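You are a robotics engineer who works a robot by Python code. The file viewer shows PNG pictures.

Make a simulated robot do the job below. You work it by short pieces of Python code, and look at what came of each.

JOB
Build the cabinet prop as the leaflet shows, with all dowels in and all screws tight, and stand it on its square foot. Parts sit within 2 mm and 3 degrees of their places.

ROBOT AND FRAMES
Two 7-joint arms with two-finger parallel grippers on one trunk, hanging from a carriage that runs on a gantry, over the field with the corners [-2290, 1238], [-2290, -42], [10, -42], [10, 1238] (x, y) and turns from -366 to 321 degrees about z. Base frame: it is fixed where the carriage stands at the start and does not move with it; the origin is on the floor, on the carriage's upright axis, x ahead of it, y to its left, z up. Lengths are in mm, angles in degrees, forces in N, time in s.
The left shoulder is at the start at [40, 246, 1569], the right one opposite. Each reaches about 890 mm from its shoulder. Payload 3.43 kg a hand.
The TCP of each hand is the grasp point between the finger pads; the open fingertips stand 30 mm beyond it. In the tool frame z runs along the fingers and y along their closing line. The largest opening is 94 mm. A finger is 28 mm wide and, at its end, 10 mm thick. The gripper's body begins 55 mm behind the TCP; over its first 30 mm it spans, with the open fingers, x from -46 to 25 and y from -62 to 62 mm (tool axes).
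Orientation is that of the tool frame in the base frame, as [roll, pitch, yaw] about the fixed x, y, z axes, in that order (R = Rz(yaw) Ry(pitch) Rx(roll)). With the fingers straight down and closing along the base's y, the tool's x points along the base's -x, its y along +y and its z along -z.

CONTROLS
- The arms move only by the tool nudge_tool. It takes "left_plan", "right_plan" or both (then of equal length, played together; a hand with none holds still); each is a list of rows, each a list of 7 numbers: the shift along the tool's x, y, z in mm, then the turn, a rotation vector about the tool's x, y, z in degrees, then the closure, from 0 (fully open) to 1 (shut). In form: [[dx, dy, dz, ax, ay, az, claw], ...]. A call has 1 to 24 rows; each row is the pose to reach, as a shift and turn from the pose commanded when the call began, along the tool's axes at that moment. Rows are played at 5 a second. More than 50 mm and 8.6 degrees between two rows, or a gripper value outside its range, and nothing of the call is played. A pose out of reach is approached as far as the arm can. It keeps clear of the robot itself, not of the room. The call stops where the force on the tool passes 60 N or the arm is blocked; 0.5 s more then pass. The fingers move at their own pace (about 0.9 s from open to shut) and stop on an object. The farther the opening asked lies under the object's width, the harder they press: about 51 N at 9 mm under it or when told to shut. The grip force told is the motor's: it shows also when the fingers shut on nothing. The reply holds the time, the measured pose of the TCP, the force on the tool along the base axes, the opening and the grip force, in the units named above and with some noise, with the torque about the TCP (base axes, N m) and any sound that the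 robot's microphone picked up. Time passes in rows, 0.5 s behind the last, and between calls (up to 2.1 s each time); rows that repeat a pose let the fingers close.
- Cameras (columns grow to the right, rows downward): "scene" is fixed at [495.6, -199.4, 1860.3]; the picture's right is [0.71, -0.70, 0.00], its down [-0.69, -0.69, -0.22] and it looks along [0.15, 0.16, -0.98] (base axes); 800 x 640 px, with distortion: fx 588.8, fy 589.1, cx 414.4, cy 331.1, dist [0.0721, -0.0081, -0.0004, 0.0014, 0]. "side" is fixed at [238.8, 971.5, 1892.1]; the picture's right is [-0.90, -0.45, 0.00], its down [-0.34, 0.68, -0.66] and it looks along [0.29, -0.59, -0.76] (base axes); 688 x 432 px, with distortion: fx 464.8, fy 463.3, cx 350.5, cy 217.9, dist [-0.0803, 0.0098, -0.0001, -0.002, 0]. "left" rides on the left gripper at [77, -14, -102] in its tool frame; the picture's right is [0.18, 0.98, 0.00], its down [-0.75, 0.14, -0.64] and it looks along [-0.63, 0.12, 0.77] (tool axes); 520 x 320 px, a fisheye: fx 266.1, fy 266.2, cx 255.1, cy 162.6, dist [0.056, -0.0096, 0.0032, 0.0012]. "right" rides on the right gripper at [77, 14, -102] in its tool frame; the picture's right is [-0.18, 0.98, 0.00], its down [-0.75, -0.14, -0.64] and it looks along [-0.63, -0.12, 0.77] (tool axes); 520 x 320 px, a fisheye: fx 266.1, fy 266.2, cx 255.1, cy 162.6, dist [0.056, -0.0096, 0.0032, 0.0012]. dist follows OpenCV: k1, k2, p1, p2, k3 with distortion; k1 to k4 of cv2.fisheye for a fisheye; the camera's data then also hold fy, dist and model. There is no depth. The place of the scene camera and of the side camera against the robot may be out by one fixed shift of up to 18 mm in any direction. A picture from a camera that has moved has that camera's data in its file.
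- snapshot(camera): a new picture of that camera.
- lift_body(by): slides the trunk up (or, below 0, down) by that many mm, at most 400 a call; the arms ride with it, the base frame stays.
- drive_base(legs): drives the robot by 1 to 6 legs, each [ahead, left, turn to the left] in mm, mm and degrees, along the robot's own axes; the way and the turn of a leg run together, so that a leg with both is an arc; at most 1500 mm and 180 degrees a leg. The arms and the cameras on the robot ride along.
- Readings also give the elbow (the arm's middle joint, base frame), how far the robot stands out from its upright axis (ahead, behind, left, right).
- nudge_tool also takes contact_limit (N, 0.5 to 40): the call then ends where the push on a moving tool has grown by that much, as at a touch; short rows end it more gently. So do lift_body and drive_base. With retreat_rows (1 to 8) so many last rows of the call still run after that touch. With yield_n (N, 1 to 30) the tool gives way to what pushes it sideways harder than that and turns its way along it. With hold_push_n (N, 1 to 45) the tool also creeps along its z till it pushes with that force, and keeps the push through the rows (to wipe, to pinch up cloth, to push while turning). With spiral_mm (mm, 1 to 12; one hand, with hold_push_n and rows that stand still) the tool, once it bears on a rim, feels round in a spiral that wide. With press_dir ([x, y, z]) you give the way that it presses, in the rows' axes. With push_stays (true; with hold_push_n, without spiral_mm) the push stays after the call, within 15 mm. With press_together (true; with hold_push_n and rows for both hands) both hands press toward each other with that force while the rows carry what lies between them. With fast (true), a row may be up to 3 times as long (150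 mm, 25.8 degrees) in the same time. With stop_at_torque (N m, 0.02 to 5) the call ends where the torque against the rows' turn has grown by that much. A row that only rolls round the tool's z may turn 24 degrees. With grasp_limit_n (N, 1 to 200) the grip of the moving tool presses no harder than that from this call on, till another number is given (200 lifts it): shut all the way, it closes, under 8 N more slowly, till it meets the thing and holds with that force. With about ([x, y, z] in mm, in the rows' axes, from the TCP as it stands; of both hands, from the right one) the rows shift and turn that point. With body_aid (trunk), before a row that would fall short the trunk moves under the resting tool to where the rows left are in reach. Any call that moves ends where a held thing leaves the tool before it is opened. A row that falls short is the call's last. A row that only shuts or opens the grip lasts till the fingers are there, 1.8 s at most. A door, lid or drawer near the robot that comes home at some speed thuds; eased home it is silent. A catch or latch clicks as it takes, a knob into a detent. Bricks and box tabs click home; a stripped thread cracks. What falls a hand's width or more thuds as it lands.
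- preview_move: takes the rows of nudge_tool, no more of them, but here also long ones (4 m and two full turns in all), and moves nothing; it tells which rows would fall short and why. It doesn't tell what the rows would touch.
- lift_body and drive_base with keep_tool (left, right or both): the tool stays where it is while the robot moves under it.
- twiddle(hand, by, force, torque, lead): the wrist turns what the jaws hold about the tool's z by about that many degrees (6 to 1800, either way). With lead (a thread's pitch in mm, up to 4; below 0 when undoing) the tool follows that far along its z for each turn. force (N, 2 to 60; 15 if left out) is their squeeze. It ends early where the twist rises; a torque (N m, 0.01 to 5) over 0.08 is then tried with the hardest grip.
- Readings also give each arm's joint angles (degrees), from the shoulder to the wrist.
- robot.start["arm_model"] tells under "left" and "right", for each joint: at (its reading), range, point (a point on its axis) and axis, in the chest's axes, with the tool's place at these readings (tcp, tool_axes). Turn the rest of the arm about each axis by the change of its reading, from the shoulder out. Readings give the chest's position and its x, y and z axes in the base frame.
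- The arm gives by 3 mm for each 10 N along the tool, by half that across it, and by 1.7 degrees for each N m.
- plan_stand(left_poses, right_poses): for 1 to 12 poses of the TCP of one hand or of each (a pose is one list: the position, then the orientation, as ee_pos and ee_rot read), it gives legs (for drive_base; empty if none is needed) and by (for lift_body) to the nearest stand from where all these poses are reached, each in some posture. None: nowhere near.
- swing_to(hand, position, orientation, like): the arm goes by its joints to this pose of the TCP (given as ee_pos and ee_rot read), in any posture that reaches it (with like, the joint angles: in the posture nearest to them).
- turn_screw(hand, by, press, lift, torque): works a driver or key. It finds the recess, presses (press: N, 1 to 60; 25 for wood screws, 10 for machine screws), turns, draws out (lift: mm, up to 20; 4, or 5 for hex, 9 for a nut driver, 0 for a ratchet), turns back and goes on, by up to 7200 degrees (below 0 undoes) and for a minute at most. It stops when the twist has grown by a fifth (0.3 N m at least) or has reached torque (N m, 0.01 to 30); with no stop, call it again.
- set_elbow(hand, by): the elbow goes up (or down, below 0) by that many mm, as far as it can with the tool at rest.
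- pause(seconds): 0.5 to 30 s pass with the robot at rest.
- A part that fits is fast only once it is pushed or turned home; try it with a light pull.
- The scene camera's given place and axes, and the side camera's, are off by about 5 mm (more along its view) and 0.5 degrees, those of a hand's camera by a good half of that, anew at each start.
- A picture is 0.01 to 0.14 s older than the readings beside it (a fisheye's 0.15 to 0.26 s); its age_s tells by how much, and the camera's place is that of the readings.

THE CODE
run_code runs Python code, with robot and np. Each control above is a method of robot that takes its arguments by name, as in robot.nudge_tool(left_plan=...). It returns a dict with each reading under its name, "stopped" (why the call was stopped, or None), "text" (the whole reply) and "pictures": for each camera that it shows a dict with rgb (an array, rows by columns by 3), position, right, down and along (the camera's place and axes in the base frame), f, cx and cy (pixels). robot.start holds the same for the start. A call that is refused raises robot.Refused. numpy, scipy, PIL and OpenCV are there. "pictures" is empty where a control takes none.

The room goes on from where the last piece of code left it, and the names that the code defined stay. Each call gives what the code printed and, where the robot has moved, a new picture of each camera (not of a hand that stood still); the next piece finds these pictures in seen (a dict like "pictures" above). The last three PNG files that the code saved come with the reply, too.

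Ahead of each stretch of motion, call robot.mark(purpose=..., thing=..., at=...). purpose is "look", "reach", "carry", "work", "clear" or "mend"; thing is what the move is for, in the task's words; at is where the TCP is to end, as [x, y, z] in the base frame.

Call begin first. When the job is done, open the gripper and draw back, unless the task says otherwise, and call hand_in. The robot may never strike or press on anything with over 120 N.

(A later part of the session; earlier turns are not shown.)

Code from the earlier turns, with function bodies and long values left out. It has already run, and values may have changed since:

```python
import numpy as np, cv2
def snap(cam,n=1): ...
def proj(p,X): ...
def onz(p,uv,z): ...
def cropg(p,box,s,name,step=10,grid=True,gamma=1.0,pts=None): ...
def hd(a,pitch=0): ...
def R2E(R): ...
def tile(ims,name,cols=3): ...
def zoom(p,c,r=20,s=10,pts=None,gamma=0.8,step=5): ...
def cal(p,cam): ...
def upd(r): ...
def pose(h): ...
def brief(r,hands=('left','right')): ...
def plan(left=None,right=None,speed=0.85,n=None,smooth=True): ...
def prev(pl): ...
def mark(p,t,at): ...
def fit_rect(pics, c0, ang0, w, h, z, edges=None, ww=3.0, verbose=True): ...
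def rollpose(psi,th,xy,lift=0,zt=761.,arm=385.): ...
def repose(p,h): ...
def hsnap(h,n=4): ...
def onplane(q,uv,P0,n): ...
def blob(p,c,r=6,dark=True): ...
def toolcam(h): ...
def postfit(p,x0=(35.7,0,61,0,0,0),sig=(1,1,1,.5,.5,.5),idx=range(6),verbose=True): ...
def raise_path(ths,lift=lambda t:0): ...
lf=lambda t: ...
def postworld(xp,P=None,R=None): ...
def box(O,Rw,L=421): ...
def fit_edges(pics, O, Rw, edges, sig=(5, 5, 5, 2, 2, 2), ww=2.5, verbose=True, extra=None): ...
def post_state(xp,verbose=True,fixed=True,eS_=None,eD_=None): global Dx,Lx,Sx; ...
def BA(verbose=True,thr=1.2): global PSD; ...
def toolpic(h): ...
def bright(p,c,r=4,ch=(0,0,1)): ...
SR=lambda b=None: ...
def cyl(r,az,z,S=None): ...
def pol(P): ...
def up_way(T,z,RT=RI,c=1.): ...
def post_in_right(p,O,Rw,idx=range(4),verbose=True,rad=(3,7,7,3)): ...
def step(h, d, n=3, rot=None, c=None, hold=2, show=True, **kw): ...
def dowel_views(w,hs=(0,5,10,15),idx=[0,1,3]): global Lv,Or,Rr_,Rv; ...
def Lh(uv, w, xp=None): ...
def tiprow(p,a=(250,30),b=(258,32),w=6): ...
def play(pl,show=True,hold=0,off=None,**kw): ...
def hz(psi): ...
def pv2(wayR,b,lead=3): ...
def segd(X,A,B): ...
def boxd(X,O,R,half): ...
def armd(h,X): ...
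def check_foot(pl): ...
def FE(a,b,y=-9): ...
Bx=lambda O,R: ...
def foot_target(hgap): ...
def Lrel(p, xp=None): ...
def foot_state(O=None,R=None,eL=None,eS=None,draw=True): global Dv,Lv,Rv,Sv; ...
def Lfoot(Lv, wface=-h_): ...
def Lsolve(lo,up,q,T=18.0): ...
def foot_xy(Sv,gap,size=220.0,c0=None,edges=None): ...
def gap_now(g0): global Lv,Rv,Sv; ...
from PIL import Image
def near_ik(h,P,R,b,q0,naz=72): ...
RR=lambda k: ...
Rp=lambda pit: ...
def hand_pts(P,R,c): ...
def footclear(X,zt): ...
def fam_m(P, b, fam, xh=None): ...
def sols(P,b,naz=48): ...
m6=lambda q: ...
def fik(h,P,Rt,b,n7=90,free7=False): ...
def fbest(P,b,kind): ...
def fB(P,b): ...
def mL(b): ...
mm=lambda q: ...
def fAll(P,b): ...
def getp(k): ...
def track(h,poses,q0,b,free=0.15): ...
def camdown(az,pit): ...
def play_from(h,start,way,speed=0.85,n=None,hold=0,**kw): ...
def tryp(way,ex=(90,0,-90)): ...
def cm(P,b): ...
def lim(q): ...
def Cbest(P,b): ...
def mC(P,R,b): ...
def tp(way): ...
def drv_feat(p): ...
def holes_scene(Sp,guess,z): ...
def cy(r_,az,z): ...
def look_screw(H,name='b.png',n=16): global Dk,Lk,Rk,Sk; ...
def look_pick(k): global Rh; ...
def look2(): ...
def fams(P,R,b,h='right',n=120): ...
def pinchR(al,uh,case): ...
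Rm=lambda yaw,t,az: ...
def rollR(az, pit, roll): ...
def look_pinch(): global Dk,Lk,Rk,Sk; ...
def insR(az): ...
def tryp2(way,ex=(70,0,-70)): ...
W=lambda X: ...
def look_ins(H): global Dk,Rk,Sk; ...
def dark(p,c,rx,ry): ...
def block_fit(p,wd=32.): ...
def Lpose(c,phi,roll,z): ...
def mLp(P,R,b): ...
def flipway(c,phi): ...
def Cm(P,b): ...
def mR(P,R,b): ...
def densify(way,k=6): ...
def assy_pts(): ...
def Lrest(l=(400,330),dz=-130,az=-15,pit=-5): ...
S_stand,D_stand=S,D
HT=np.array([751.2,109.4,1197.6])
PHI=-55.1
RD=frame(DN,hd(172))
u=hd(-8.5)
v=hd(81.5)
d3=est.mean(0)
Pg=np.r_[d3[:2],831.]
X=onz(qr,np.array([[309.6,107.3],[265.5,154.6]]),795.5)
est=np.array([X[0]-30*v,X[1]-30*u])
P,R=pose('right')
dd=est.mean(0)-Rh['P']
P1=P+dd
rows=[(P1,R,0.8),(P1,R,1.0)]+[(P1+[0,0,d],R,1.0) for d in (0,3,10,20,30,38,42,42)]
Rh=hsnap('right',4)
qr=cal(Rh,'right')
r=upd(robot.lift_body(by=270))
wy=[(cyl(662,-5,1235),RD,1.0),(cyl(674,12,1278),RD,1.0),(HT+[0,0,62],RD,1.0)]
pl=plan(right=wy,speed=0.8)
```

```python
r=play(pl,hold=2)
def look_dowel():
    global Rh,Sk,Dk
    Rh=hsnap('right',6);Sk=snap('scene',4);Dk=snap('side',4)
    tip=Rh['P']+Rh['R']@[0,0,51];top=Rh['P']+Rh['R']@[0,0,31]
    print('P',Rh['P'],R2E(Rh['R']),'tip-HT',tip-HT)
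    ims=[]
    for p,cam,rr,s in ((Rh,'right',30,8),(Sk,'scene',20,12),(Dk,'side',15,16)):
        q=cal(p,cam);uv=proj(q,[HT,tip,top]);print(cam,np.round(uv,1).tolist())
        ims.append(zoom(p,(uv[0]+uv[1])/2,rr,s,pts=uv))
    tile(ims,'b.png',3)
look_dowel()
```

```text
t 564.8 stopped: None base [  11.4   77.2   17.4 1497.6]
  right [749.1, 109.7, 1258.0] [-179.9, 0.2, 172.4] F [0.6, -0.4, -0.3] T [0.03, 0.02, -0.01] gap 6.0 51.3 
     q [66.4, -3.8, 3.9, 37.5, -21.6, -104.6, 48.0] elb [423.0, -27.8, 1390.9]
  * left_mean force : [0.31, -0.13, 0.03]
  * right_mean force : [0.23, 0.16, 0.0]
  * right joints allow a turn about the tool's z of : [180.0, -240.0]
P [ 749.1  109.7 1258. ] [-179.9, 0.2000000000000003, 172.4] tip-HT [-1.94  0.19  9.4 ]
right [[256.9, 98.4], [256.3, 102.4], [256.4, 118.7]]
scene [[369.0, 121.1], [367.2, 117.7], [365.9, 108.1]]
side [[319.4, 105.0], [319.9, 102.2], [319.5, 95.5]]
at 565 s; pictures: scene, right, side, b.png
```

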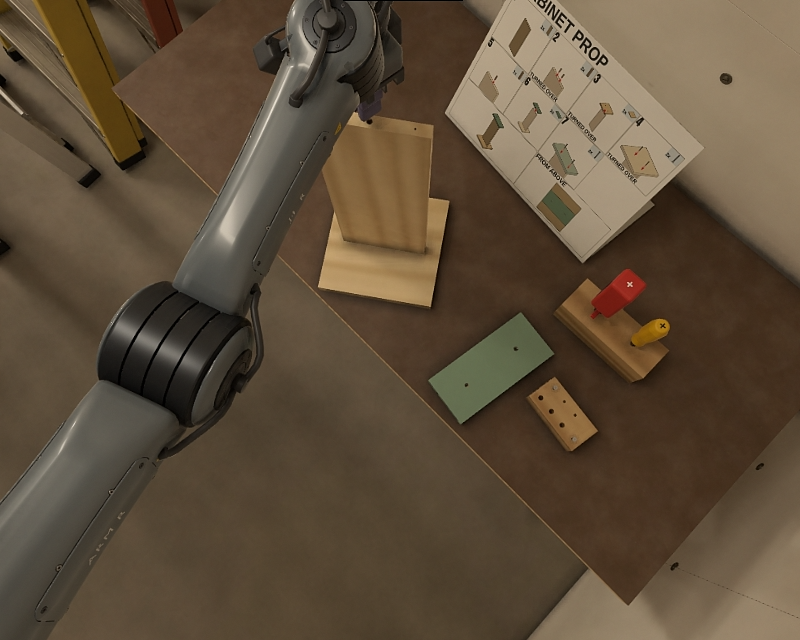

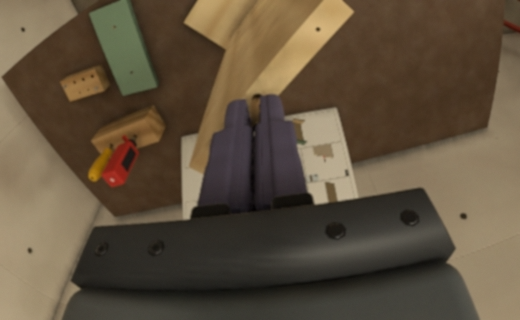

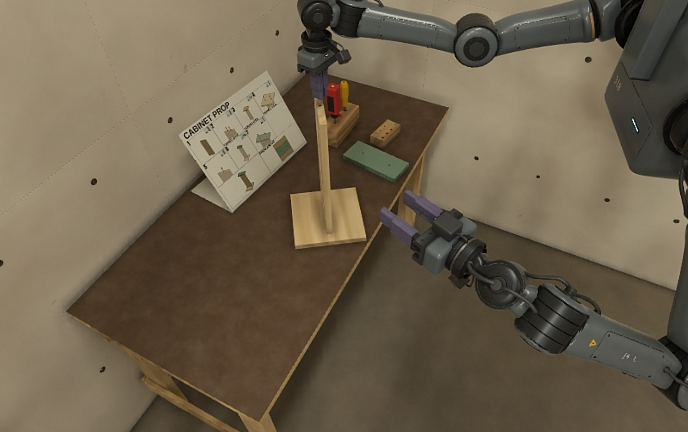

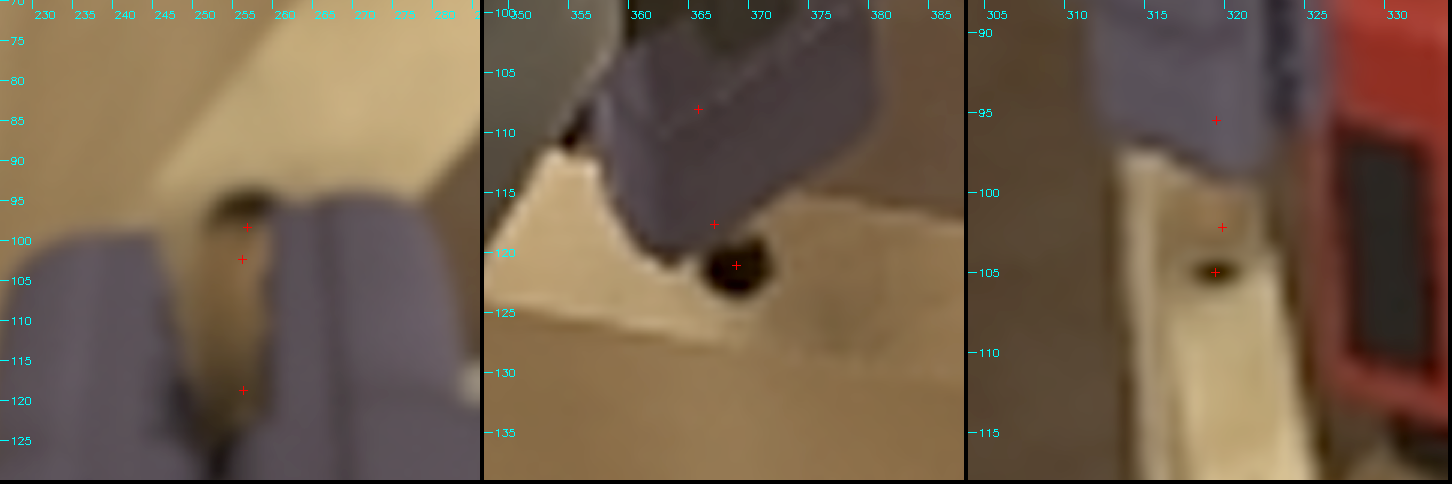

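```python
w_=hd(PHI);n_=hd(PHI+90)
qr=cal(Rh,'right');uvp=proj(qr,[HT-58*w_]);print(uvp,dark(Rh,uvp[0],4,4))
mark('work','dowel in the top of the post',HT+[0,0,41])
r=step('right',[1.7,-0.2,-7],n=3,hold=2)
look_dowel()
qr=cal(Rh,'right');uvp=proj(qr,[HT-58*w_]);c_=dark(Rh,uvp[0],4,4);print(uvp,c_,onz(qr,np.array([c_[:2]]),HT[2])[0]-(HT-58*w_))
```

```text
[[316.75  29.33]] [317.54  28.86]
t 565.8 stopped: None base [  11.4   77.2   17.4 1497.6]
  right [752.8, 110.2, 1252.3] [-179.9, 0.2, 172.4] F [-0.1, -0.6, 0.2] T [-0.01, 0.02, 0.0] gap 6.0 51.2 
     q [66.9, -3.4, 3.4, 35.6, -21.2, -103.1, 47.6] elb [426.6, -31.0, 1395.9]
  * left_mean force : [-0.17, 0.31, -0.09]
  * right_mean force : [0.06, 0.12, 0.0]
  * right joints allow a turn about the tool's z of : [180.0, -240.0]
P [ 752.8  110.2 1252.3] [-179.9, 0.2000000000000003, 172.4] tip-HT [1.76 0.69 3.7 ]
right [[255.0, 97.6], [256.9, 102.4], [257.1, 118.7]]
scene [[369.0, 121.1], [369.4, 118.2], [368.1, 108.7]]
side [[319.4, 105.0], [318.6, 103.8], [318.2, 97.1]]
[[317.22  25.55]] [319.81  24.93] [0.02 1.51 0.  ]
at 566 s; pictures: scene, right, side, b.png
```

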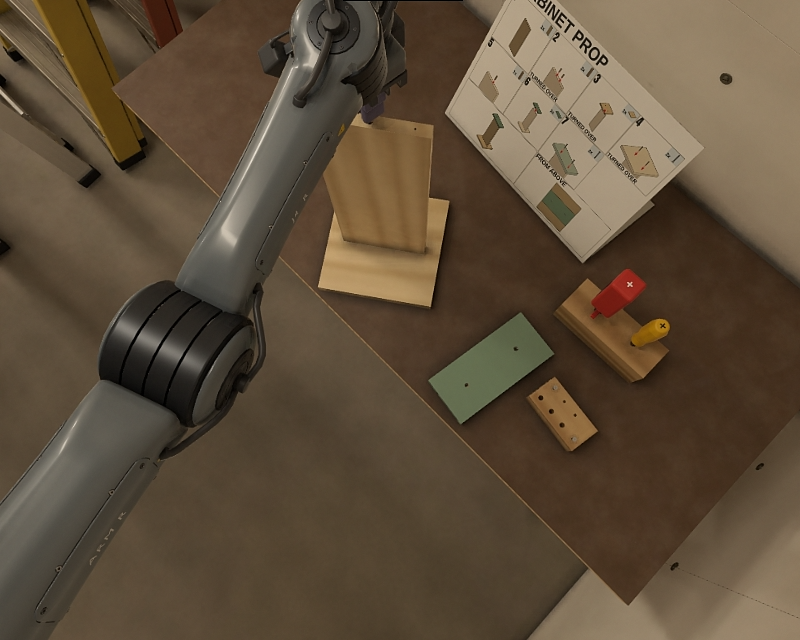

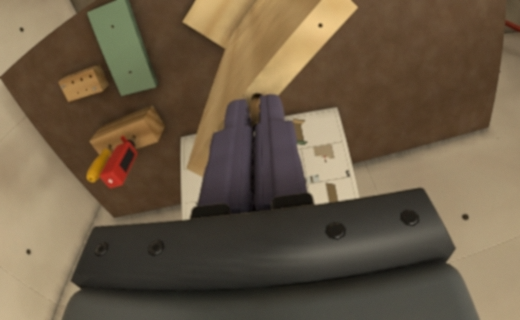

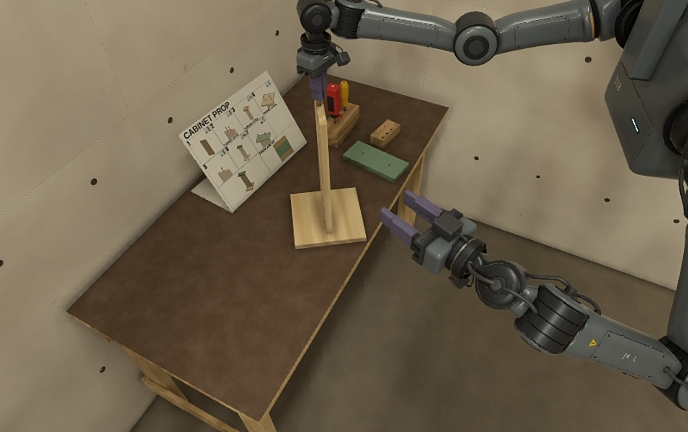

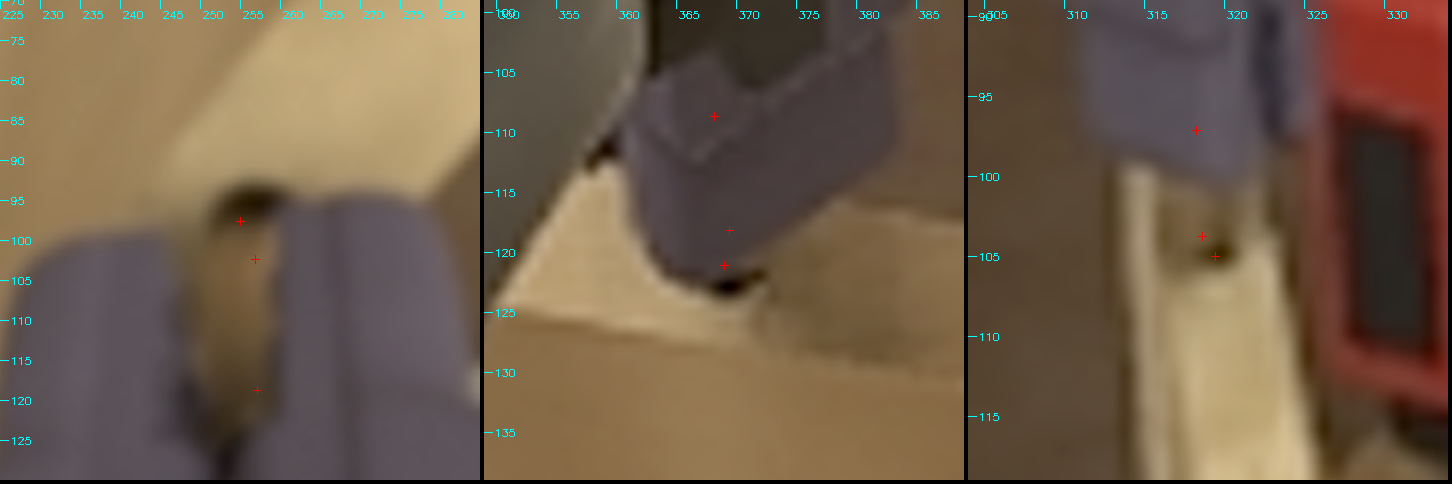

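```python
r=step('right',[-1.6,0.1,-2],n=2,hold=1)
P,R=pose('right')
r=upd(robot.nudge_tool(right_plan=[[0,0,0,0,0,0,1.0]]*6,hold_push_n=15,spiral_mm=2.5));brief(r,['right'])
look_dowel()
```

```text
t 566.6 stopped: None base [  11.4   77.2   17.4 1497.6]
  right [749.6, 109.1, 1249.7] [-179.9, 0.3, 172.4] F [-0.4, 0.0, 0.0] T [-0.03, 0.02, -0.02] gap 6.0 51.0 
     q [66.0, -3.6, 3.6, 36.9, -21.4, -103.6, 47.8] elb [420.4, -26.9, 1388.9]
  * right joints allow a turn about the tool's z of : [180.0, -240.0]
t 583.7 stopped: None base [  11.4   77.3   17.4 1497.6]
  right [752.0, 109.8, 1241.9] [-179.5, -0.2, 172.8] F [0.8, -2.9, 8.6] T [-0.09, -0.01, -0.07] gap 6.0 51.4 
     q [66.8, -3.4, 2.6, 34.0, -19.1, -102.0, 45.6] elb [425.2, -31.0, 1391.4]
  * left_mean force : [0.04, -0.07, 0.02]
  * right_mean force : [1.75, -0.78, 8.13]
  * right joints allow a turn about the tool's z of : [180.0, -240.0]
  * the right tool went since the first touch : [2.1, 0.4, -3.5]
P [ 752.   109.8 1241.9] [-179.5, -0.2000000000000003, 172.8] tip-HT [ 0.57 -0.02 -6.7 ]
right [[255.9, 106.3], [256.2, 102.0], [256.4, 118.3]]
scene [[369.0, 121.1], [369.7, 123.9], [368.5, 114.5]]
side [[319.4, 105.0], [319.4, 107.1], [318.9, 100.6]]
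at 584 s; pictures: scene, right, left, side, b.png
```

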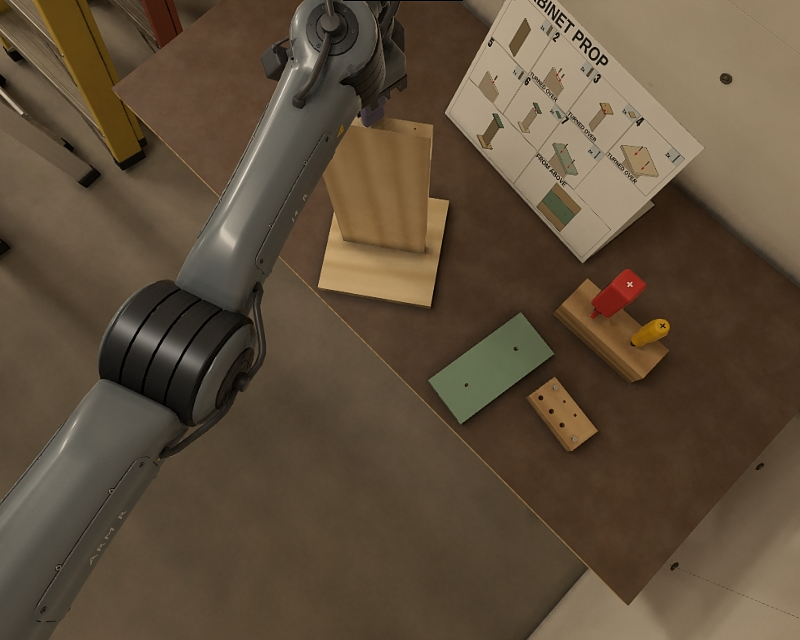

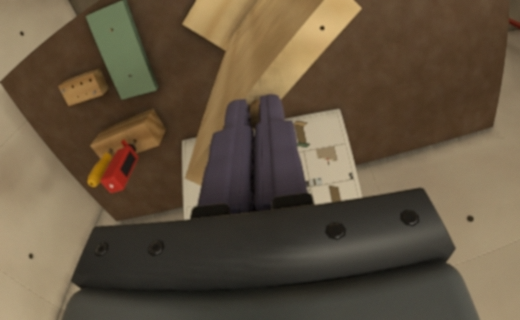

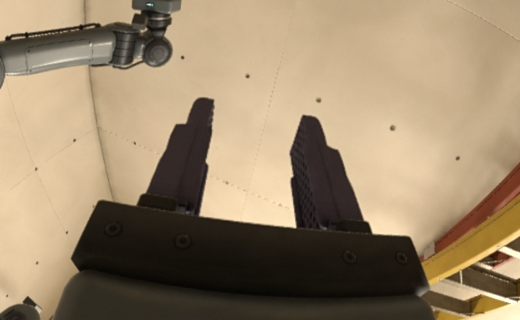

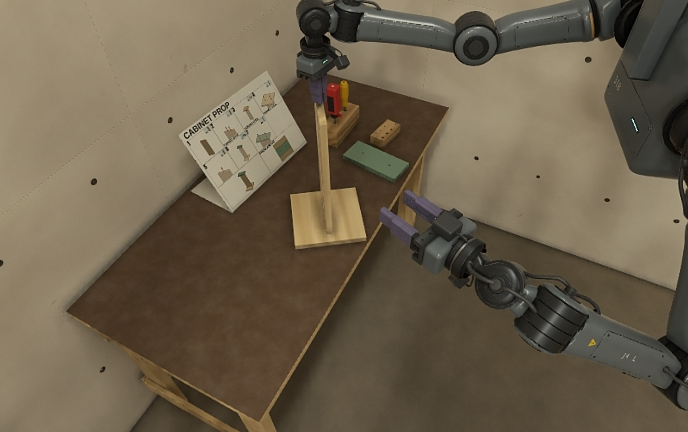

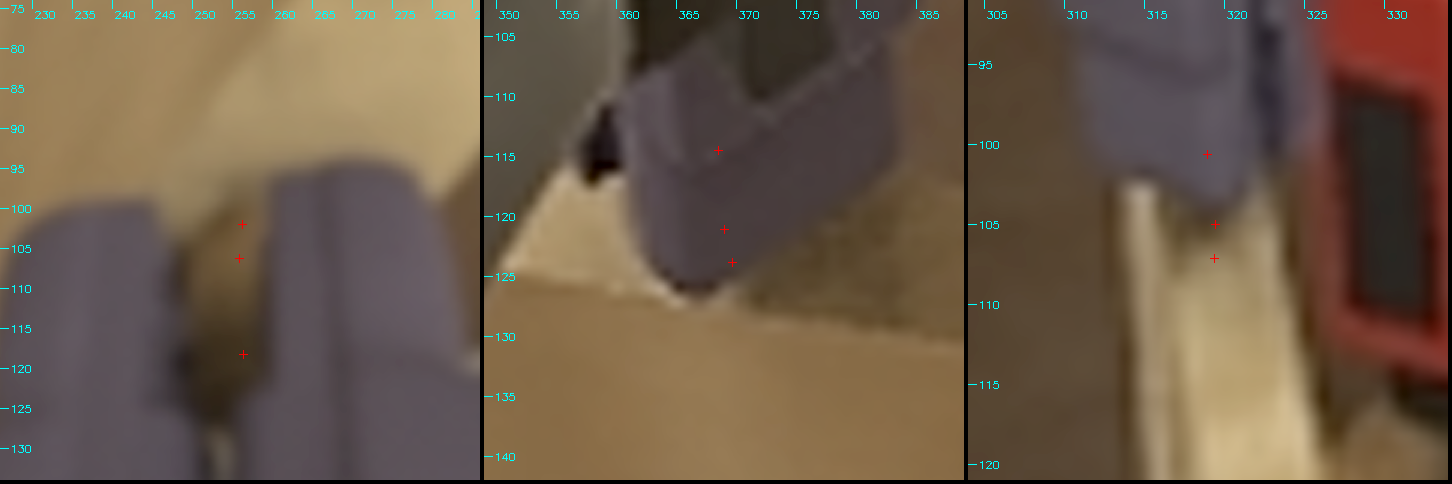

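```python
print(r['text'][:900])
Rh2=hsnap('right',12);Dk=snap('side',16);Lk=hsnap('left',4)
qr=cal(Rh2,'right');uvp=proj(qr,[HT-58*w_]);c_=dark(Rh2,uvp[0],4,4);e=onz(qr,np.array([c_[:2]]),HT[2])[0]-(HT-58*w_);print(e)
ring=[HT+e+4*hd(a) for a in range(0,360,30)]
a1=cropg(Rh2,(235,85,275,145),14,None,gamma=0.6,step=5)
a2=cropg(Rh2,(235,85,275,145),14,None,gamma=0.6,step=5,pts=proj(qr,ring))
a3=cropg(Dk,(308,92,332,116),24,None,gamma=0.7,step=5)
tile([a1,a2,a3],'b.png',3)
```

```text
time_s: 583.7
left_ee_pos: [382.1, 467.6, 1326.7]
left_ee_rot: [-151.3, 89.6, -171.6]
left_contact_force: [0.5, 0.0, 0.0]
left_mean force: [0.04, -0.07, 0.02]
left_ft_torque: [0.01, -0.03, -0.01]
left_finger_gap: 47.6
left_grip_force: 0.1
left_joint angles: [-13.0, 28.0, 21.9, 128.8, -45.6, 0.0, 46.3]
left_elbow: [-113.4, 475.4, 1205.5]
right_ee_pos: [752.0, 109.8, 1241.9]
right_ee_rot: [-179.5, -0.2, 172.8]
right_contact_force: [0.8, -2.9, 8.6]
right_mean force: [1.75, -0.78, 8.13]
right_ft_torque: [-0.09, -0.01, -0.07]
right_finger_gap: 6.0
right_grip_force: 51.4
right_joint angles: [66.8, -3.4, 2.6, 34.0, -19.1, -102.0, 45.6]
right_elbow: [425.2, -31.0, 1391.4]
right joints allow a turn about the tool's z of: [180.0, -240.0]
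the right tool went since the first touch: [2.1, 0.4, -3.5]
trunk travel left (down, up): [-651.0, 130.0]
robot x, y, heading: [11.4, 77.3, 17.4]
stands out: [769
[-1.87 -0.09  0.  ]
at 584 s; pictures: b.png
```

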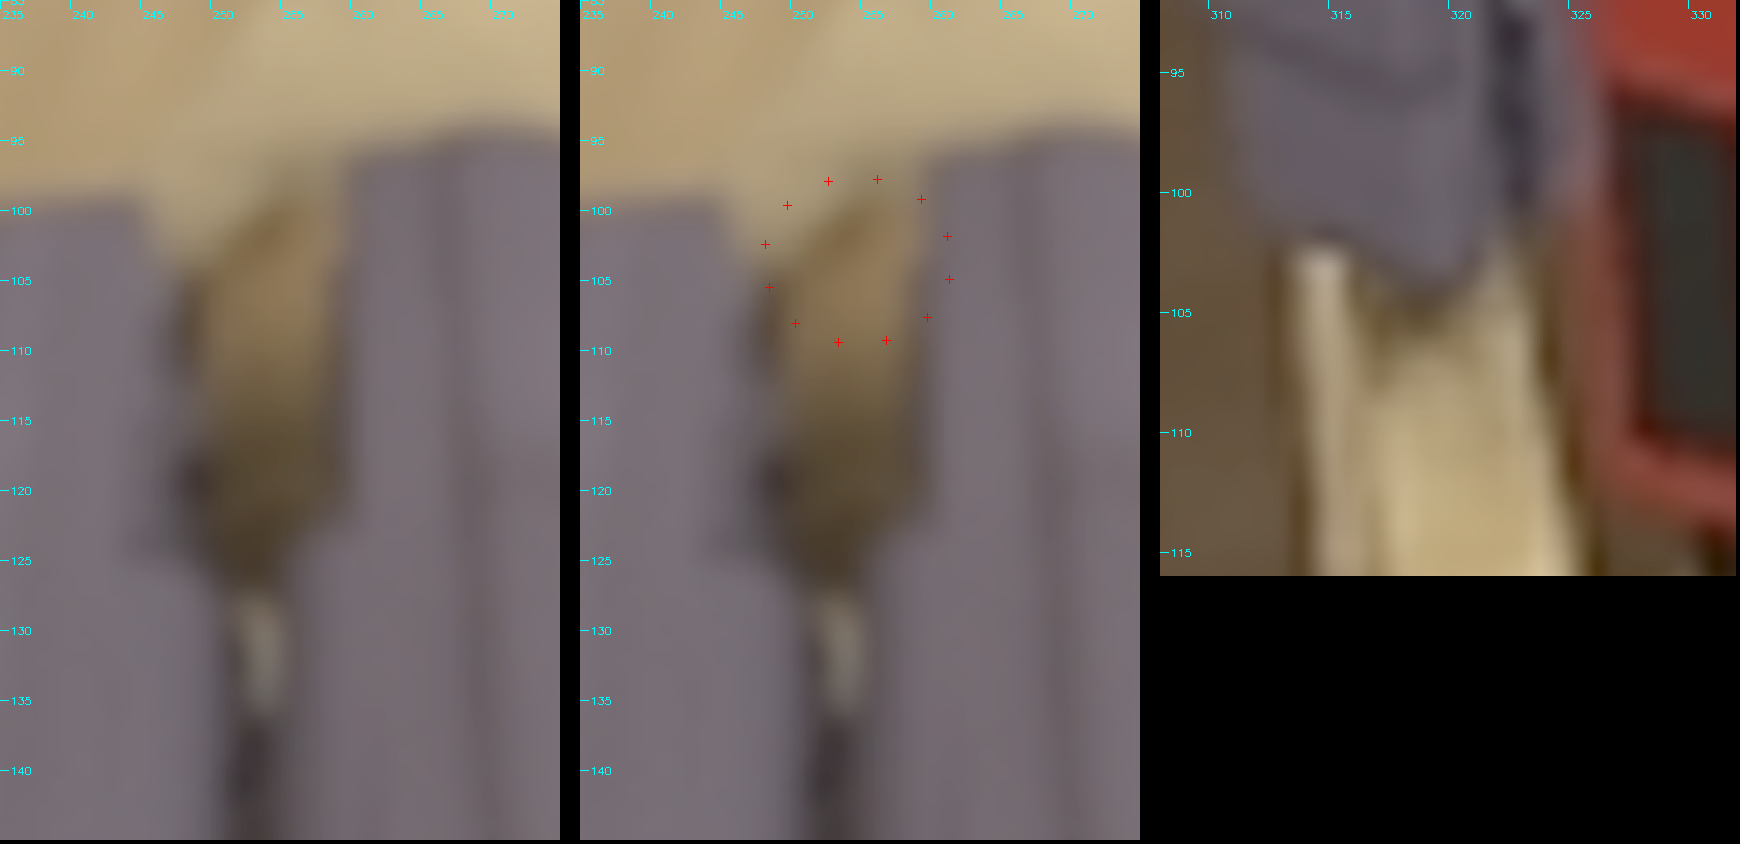

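```python
Sk=snap('scene',8);q=cal(Sk,'scene')
for nm,p in (('before',S_stand),('now',Sk)):
    c_=dark(p,(414.7,128.5),3,3);print(nm,c_,onz(q,np.array([c_[:2]]),HT[2])[0])
    fit_rect([('scene',p)],(750,110),-55,220,220,777.6,edges=[{0:(0.05,0.95),1:(0.05,0.95),3:(0.4,0.95)}],ww=3)
print(HT+58*w_)
tile([cropg(S_stand,(340,100,445,150),8,None),cropg(Sk,(340,100,445,150),8,None)],'a.png',1)
```

```text
before [414.52 128.52] [ 784.46   62.17 1197.6 ]
fit [750.48 109.55 -55.1 ] [(0, 0, -0.01, 0.27), (0, 1, 0.15, 0.17), (0, 3, 0.14, 0.21)]
now [414.51 128.49] [ 784.48   62.21 1197.6 ]
fit [750.29 109.94 -54.98] [(0, 0, -0.01, 0.26), (0, 1, 0.17, 0.23), (0, 3, 0.16, 0.26)]
[ 784.38   61.83 1197.6 ]
at 584 s; pictures: a.png
```

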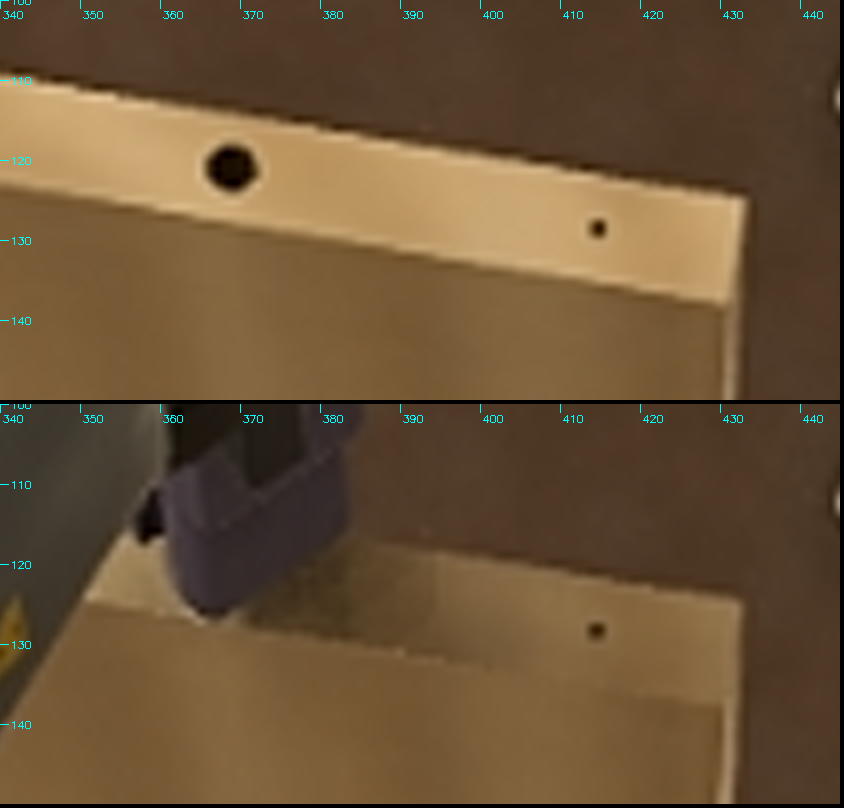

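```python
P,R=pose('right')
d=R.T@np.array([-1.0,0,0])
r=upd(robot.nudge_tool(right_plan=[[d[0],d[1],0,0,0,0,1.0]]*10,hold_push_n=18));brief(r,['right'])
Rh2=hsnap('right',8);Dk=snap('side',8)
qr=cal(Rh2,'right');uvp=proj(qr,[HT-58*w_]);c_=dark(Rh2,uvp[0],4,4);e=onz(qr,np.array([c_[:2]]),HT[2])[0]-(HT-58*w_);print(e)
ring=[HT+e+4*hd(a) for a in range(0,360,30)]
a1=cropg(Rh2,(235,85,275,145),14,None,gamma=0.6,step=5)
a2=cropg(Rh2,(235,85,275,145),14,None,gamma=0.6,step=5,pts=proj(qr,ring))
a3=cropg(Dk,(308,92,332,116),24,None,gamma=0.7,step=5)
tile([a1,a2,a3],'b.png',3)
```

```text
t 585.8 stopped: None base [  11.4   77.2   17.4 1497. ]
  right [753.1, 110.3, 1241.2] [-179.7, 0.2, 172.2] F [-1.4, -2.4, 18.5] T [-0.09, 0.06, 0.0] gap 6.0 51.2 
     q [66.0, -3.5, 2.4, 35.4, -19.1, -102.1, 46.2] elb [423.1, -29.2, 1387.4]
  * left_mean force : [-0.04, -0.06, -0.03]
  * right_mean force : [-0.3, -2.78, 17.22]
  * right joints allow a turn about the tool's z of : [180.0, -240.0]
[0.28 1.47 0.  ]
at 586 s; pictures: scene, side, b.png
```

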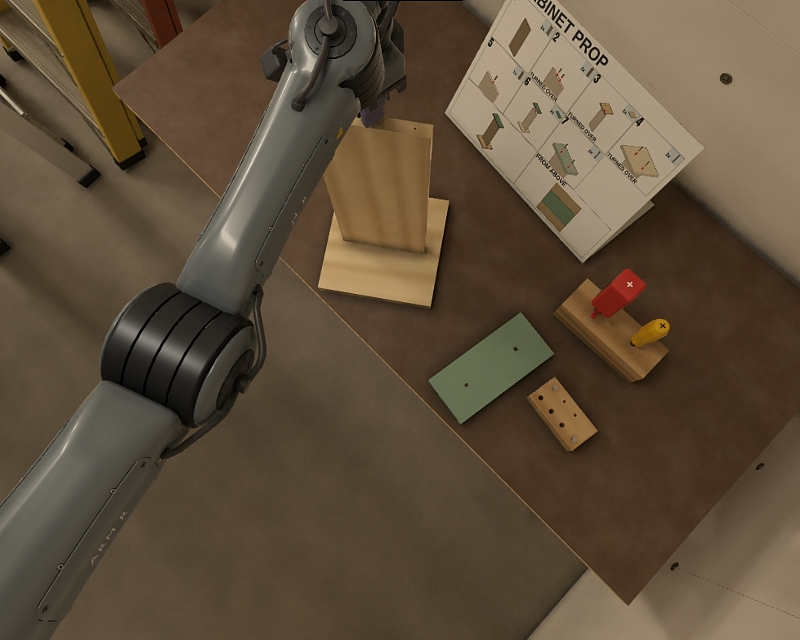

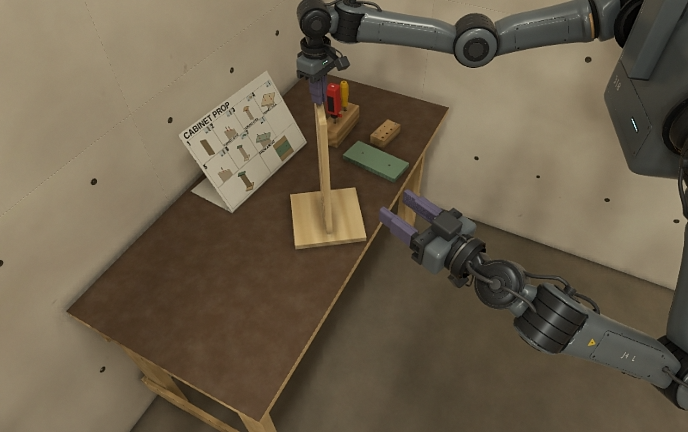

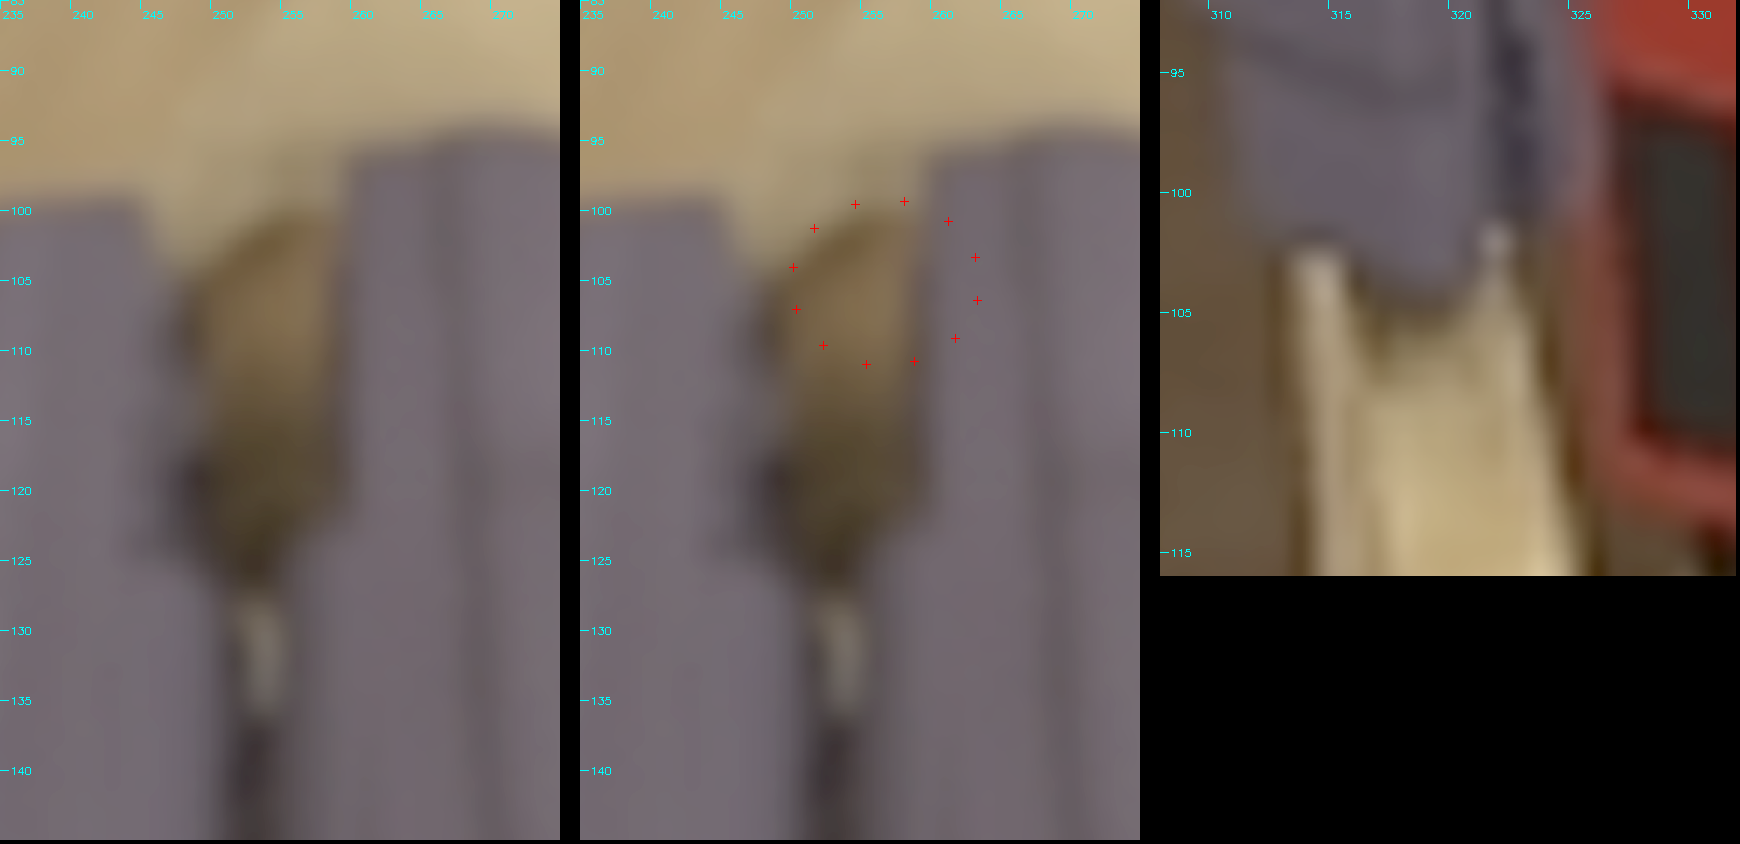

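```python
def dview():
    global Rh2,Dk
    Rh2=hsnap('right',8);Dk=snap('side',8)
    qr=cal(Rh2,'right');uvp=proj(qr,[HT-58*w_]);c_=dark(Rh2,uvp[0],4,4);e=onz(qr,np.array([c_[:2]]),HT[2])[0]-(HT-58*w_);print('e',e,'hole in tool',Rh2['R'].T@(HT+e-Rh2['P']))
    ring=[HT+e+4*hd(a) for a in range(0,360,30)]
    a1=cropg(Rh2,(235,85,275,145),14,None,gamma=0.6,step=5)
    a2=cropg(Rh2,(235,85,275,145),14,None,gamma=0.6,step=5,pts=proj(qr,ring))
    a3=cropg(Dk,(308,92,332,116),24,None,gamma=0.7,step=5)
    tile([a1,a2,a3],'b.png',3)
P,R=pose('right');print(R.T@(HT+e-Rh2['P']))
d=R.T@np.array([-1.8,-0.4,0])
r=upd(robot.nudge_tool(right_plan=[[d[0]*k,d[1]*k,0,0,0,0,1.0] for k in (0.3,0.6,0.85,1,1,1,1,1,1,1)],hold_push_n=18));brief(r,['right'])
dview()
```

```text
[ 1.83  0.57 43.59]
t 588.0 stopped: None base [  11.4   77.2   17.4 1497. ]
  right [752.7, 110.1, 1240.9] [-179.8, 0.5, 172.1] F [2.7, -2.4, 17.8] T [-0.07, -0.05, 0.03] gap 6.0 50.7 
     q [65.4, -3.5, 2.4, 36.5, -19.3, -102.3, 46.4] elb [422.9, -28.4, 1386.5]
  * left_mean force : [-0.1, -0.15, -0.13]
  * right_mean force : [2.5, -2.64, 17.76]
  * right joints allow a turn about the tool's z of : [180.0, -240.0]
e [-0.02  1.24  0.  ] hole in tool [ 1.96  0.47 43.28]
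at 588 s; pictures: scene, side, b.png
```

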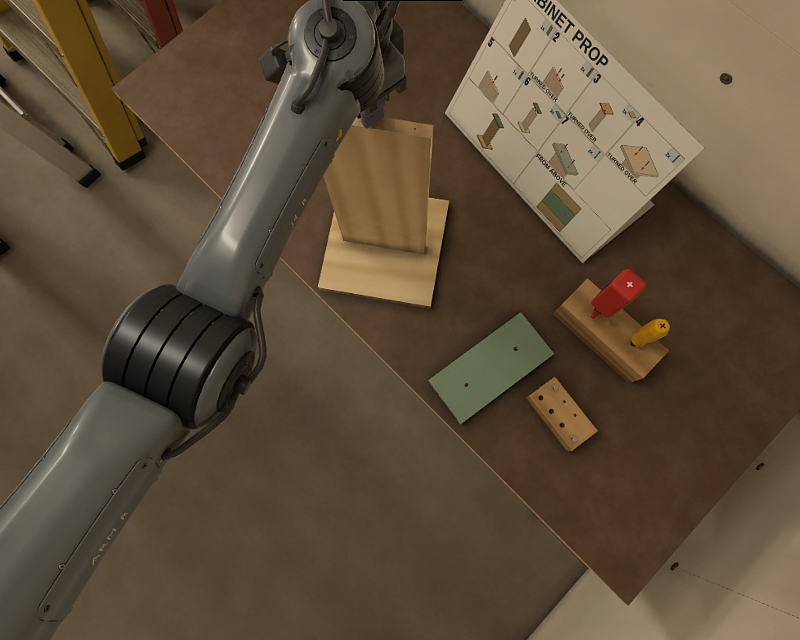

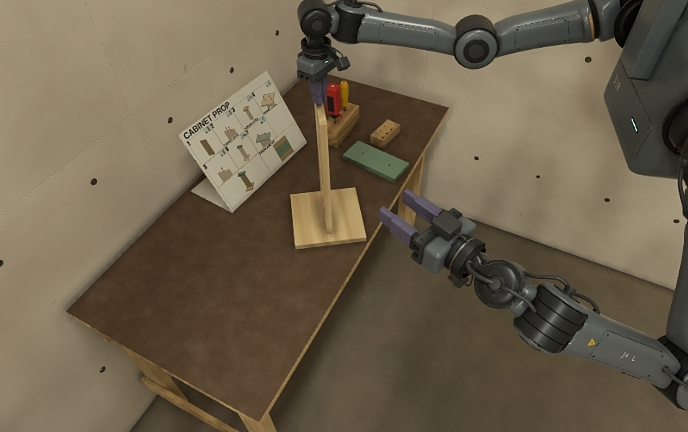

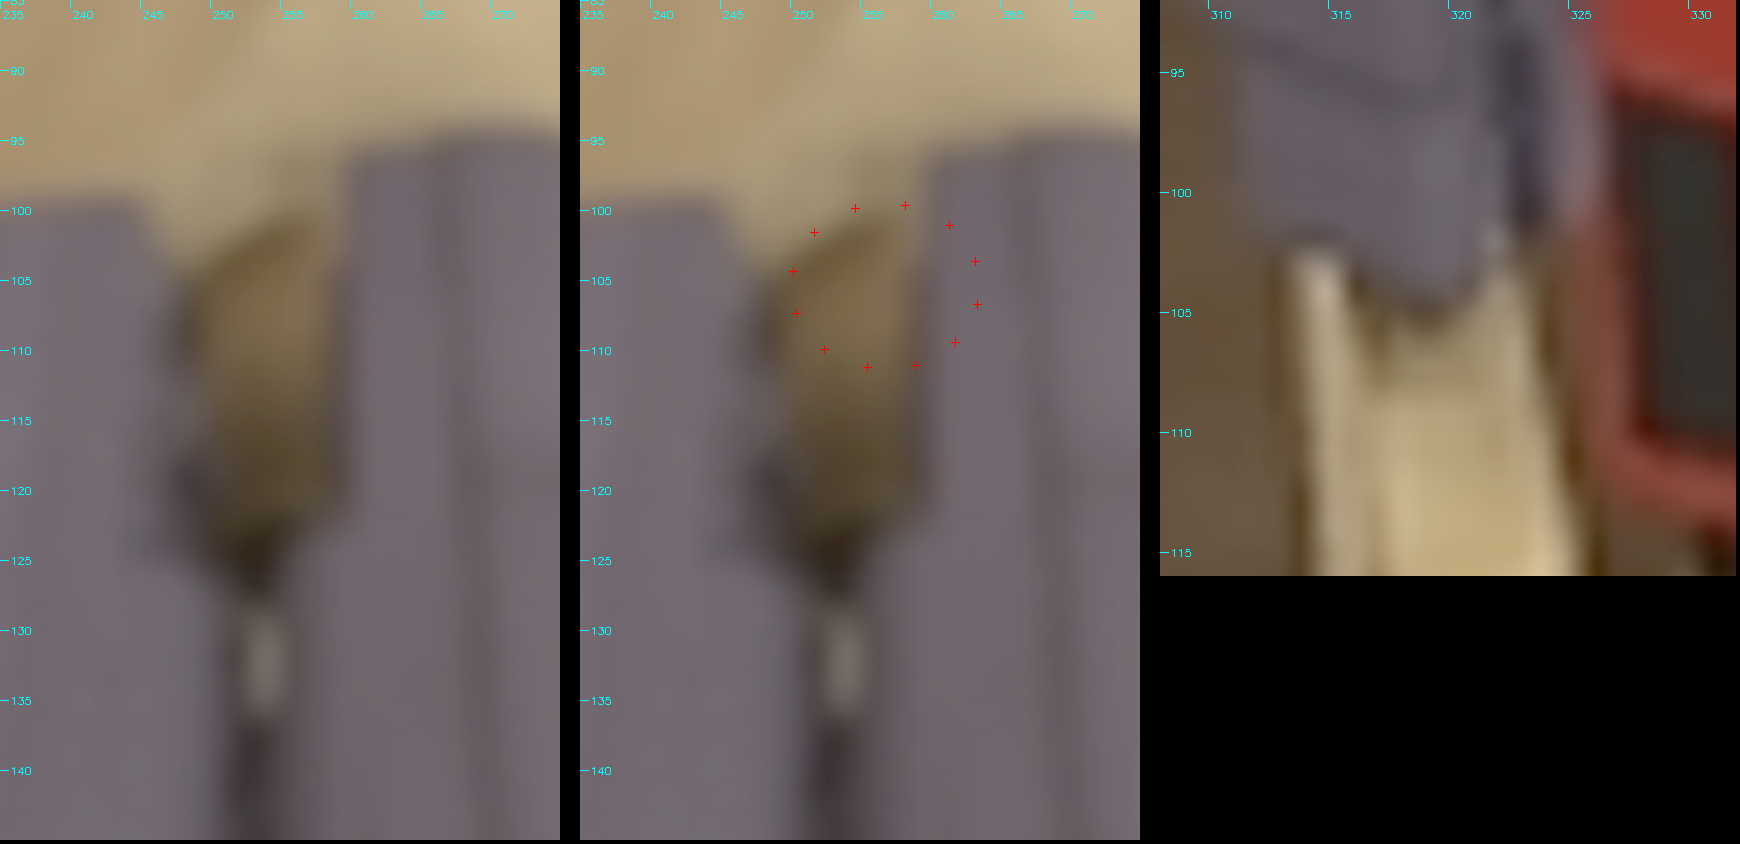

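```python
P,R=pose('right')
d=R.T@np.array([1.0,-1.3,0])
r=upd(robot.nudge_tool(right_plan=[[d[0]*k,d[1]*k,0,0,0,0,1.0] for k in (0.3,0.6,0.85,1,1,1,1,1,1,1)],hold_push_n=30));brief(r,['right'])
dview()
```

```text
t 590.2 stopped: None base [  11.4   77.3   17.4 1497.1]
  right [752.6, 110.4, 1228.5] [-180.0, 0.0, 172.2] F [-3.2, 0.2, 29.6] T [-0.02, 0.3, -0.03] gap 6.0 51.1 
     q [65.4, -3.3, 2.2, 34.5, -18.8, -100.6, 45.8] elb [425.2, -29.9, 1384.3]
  * left_mean force : [-0.05, -0.07, 0.04]
  * right_mean force : [-2.43, -0.24, 25.01]
  * right joints allow a turn about the tool's z of : [180.0, -240.0]
e [0.08 1.49 0.  ] hole in tool [ 1.38  0.31 30.9 ]
at 590 s; pictures: scene, right, left, side, b.png
```

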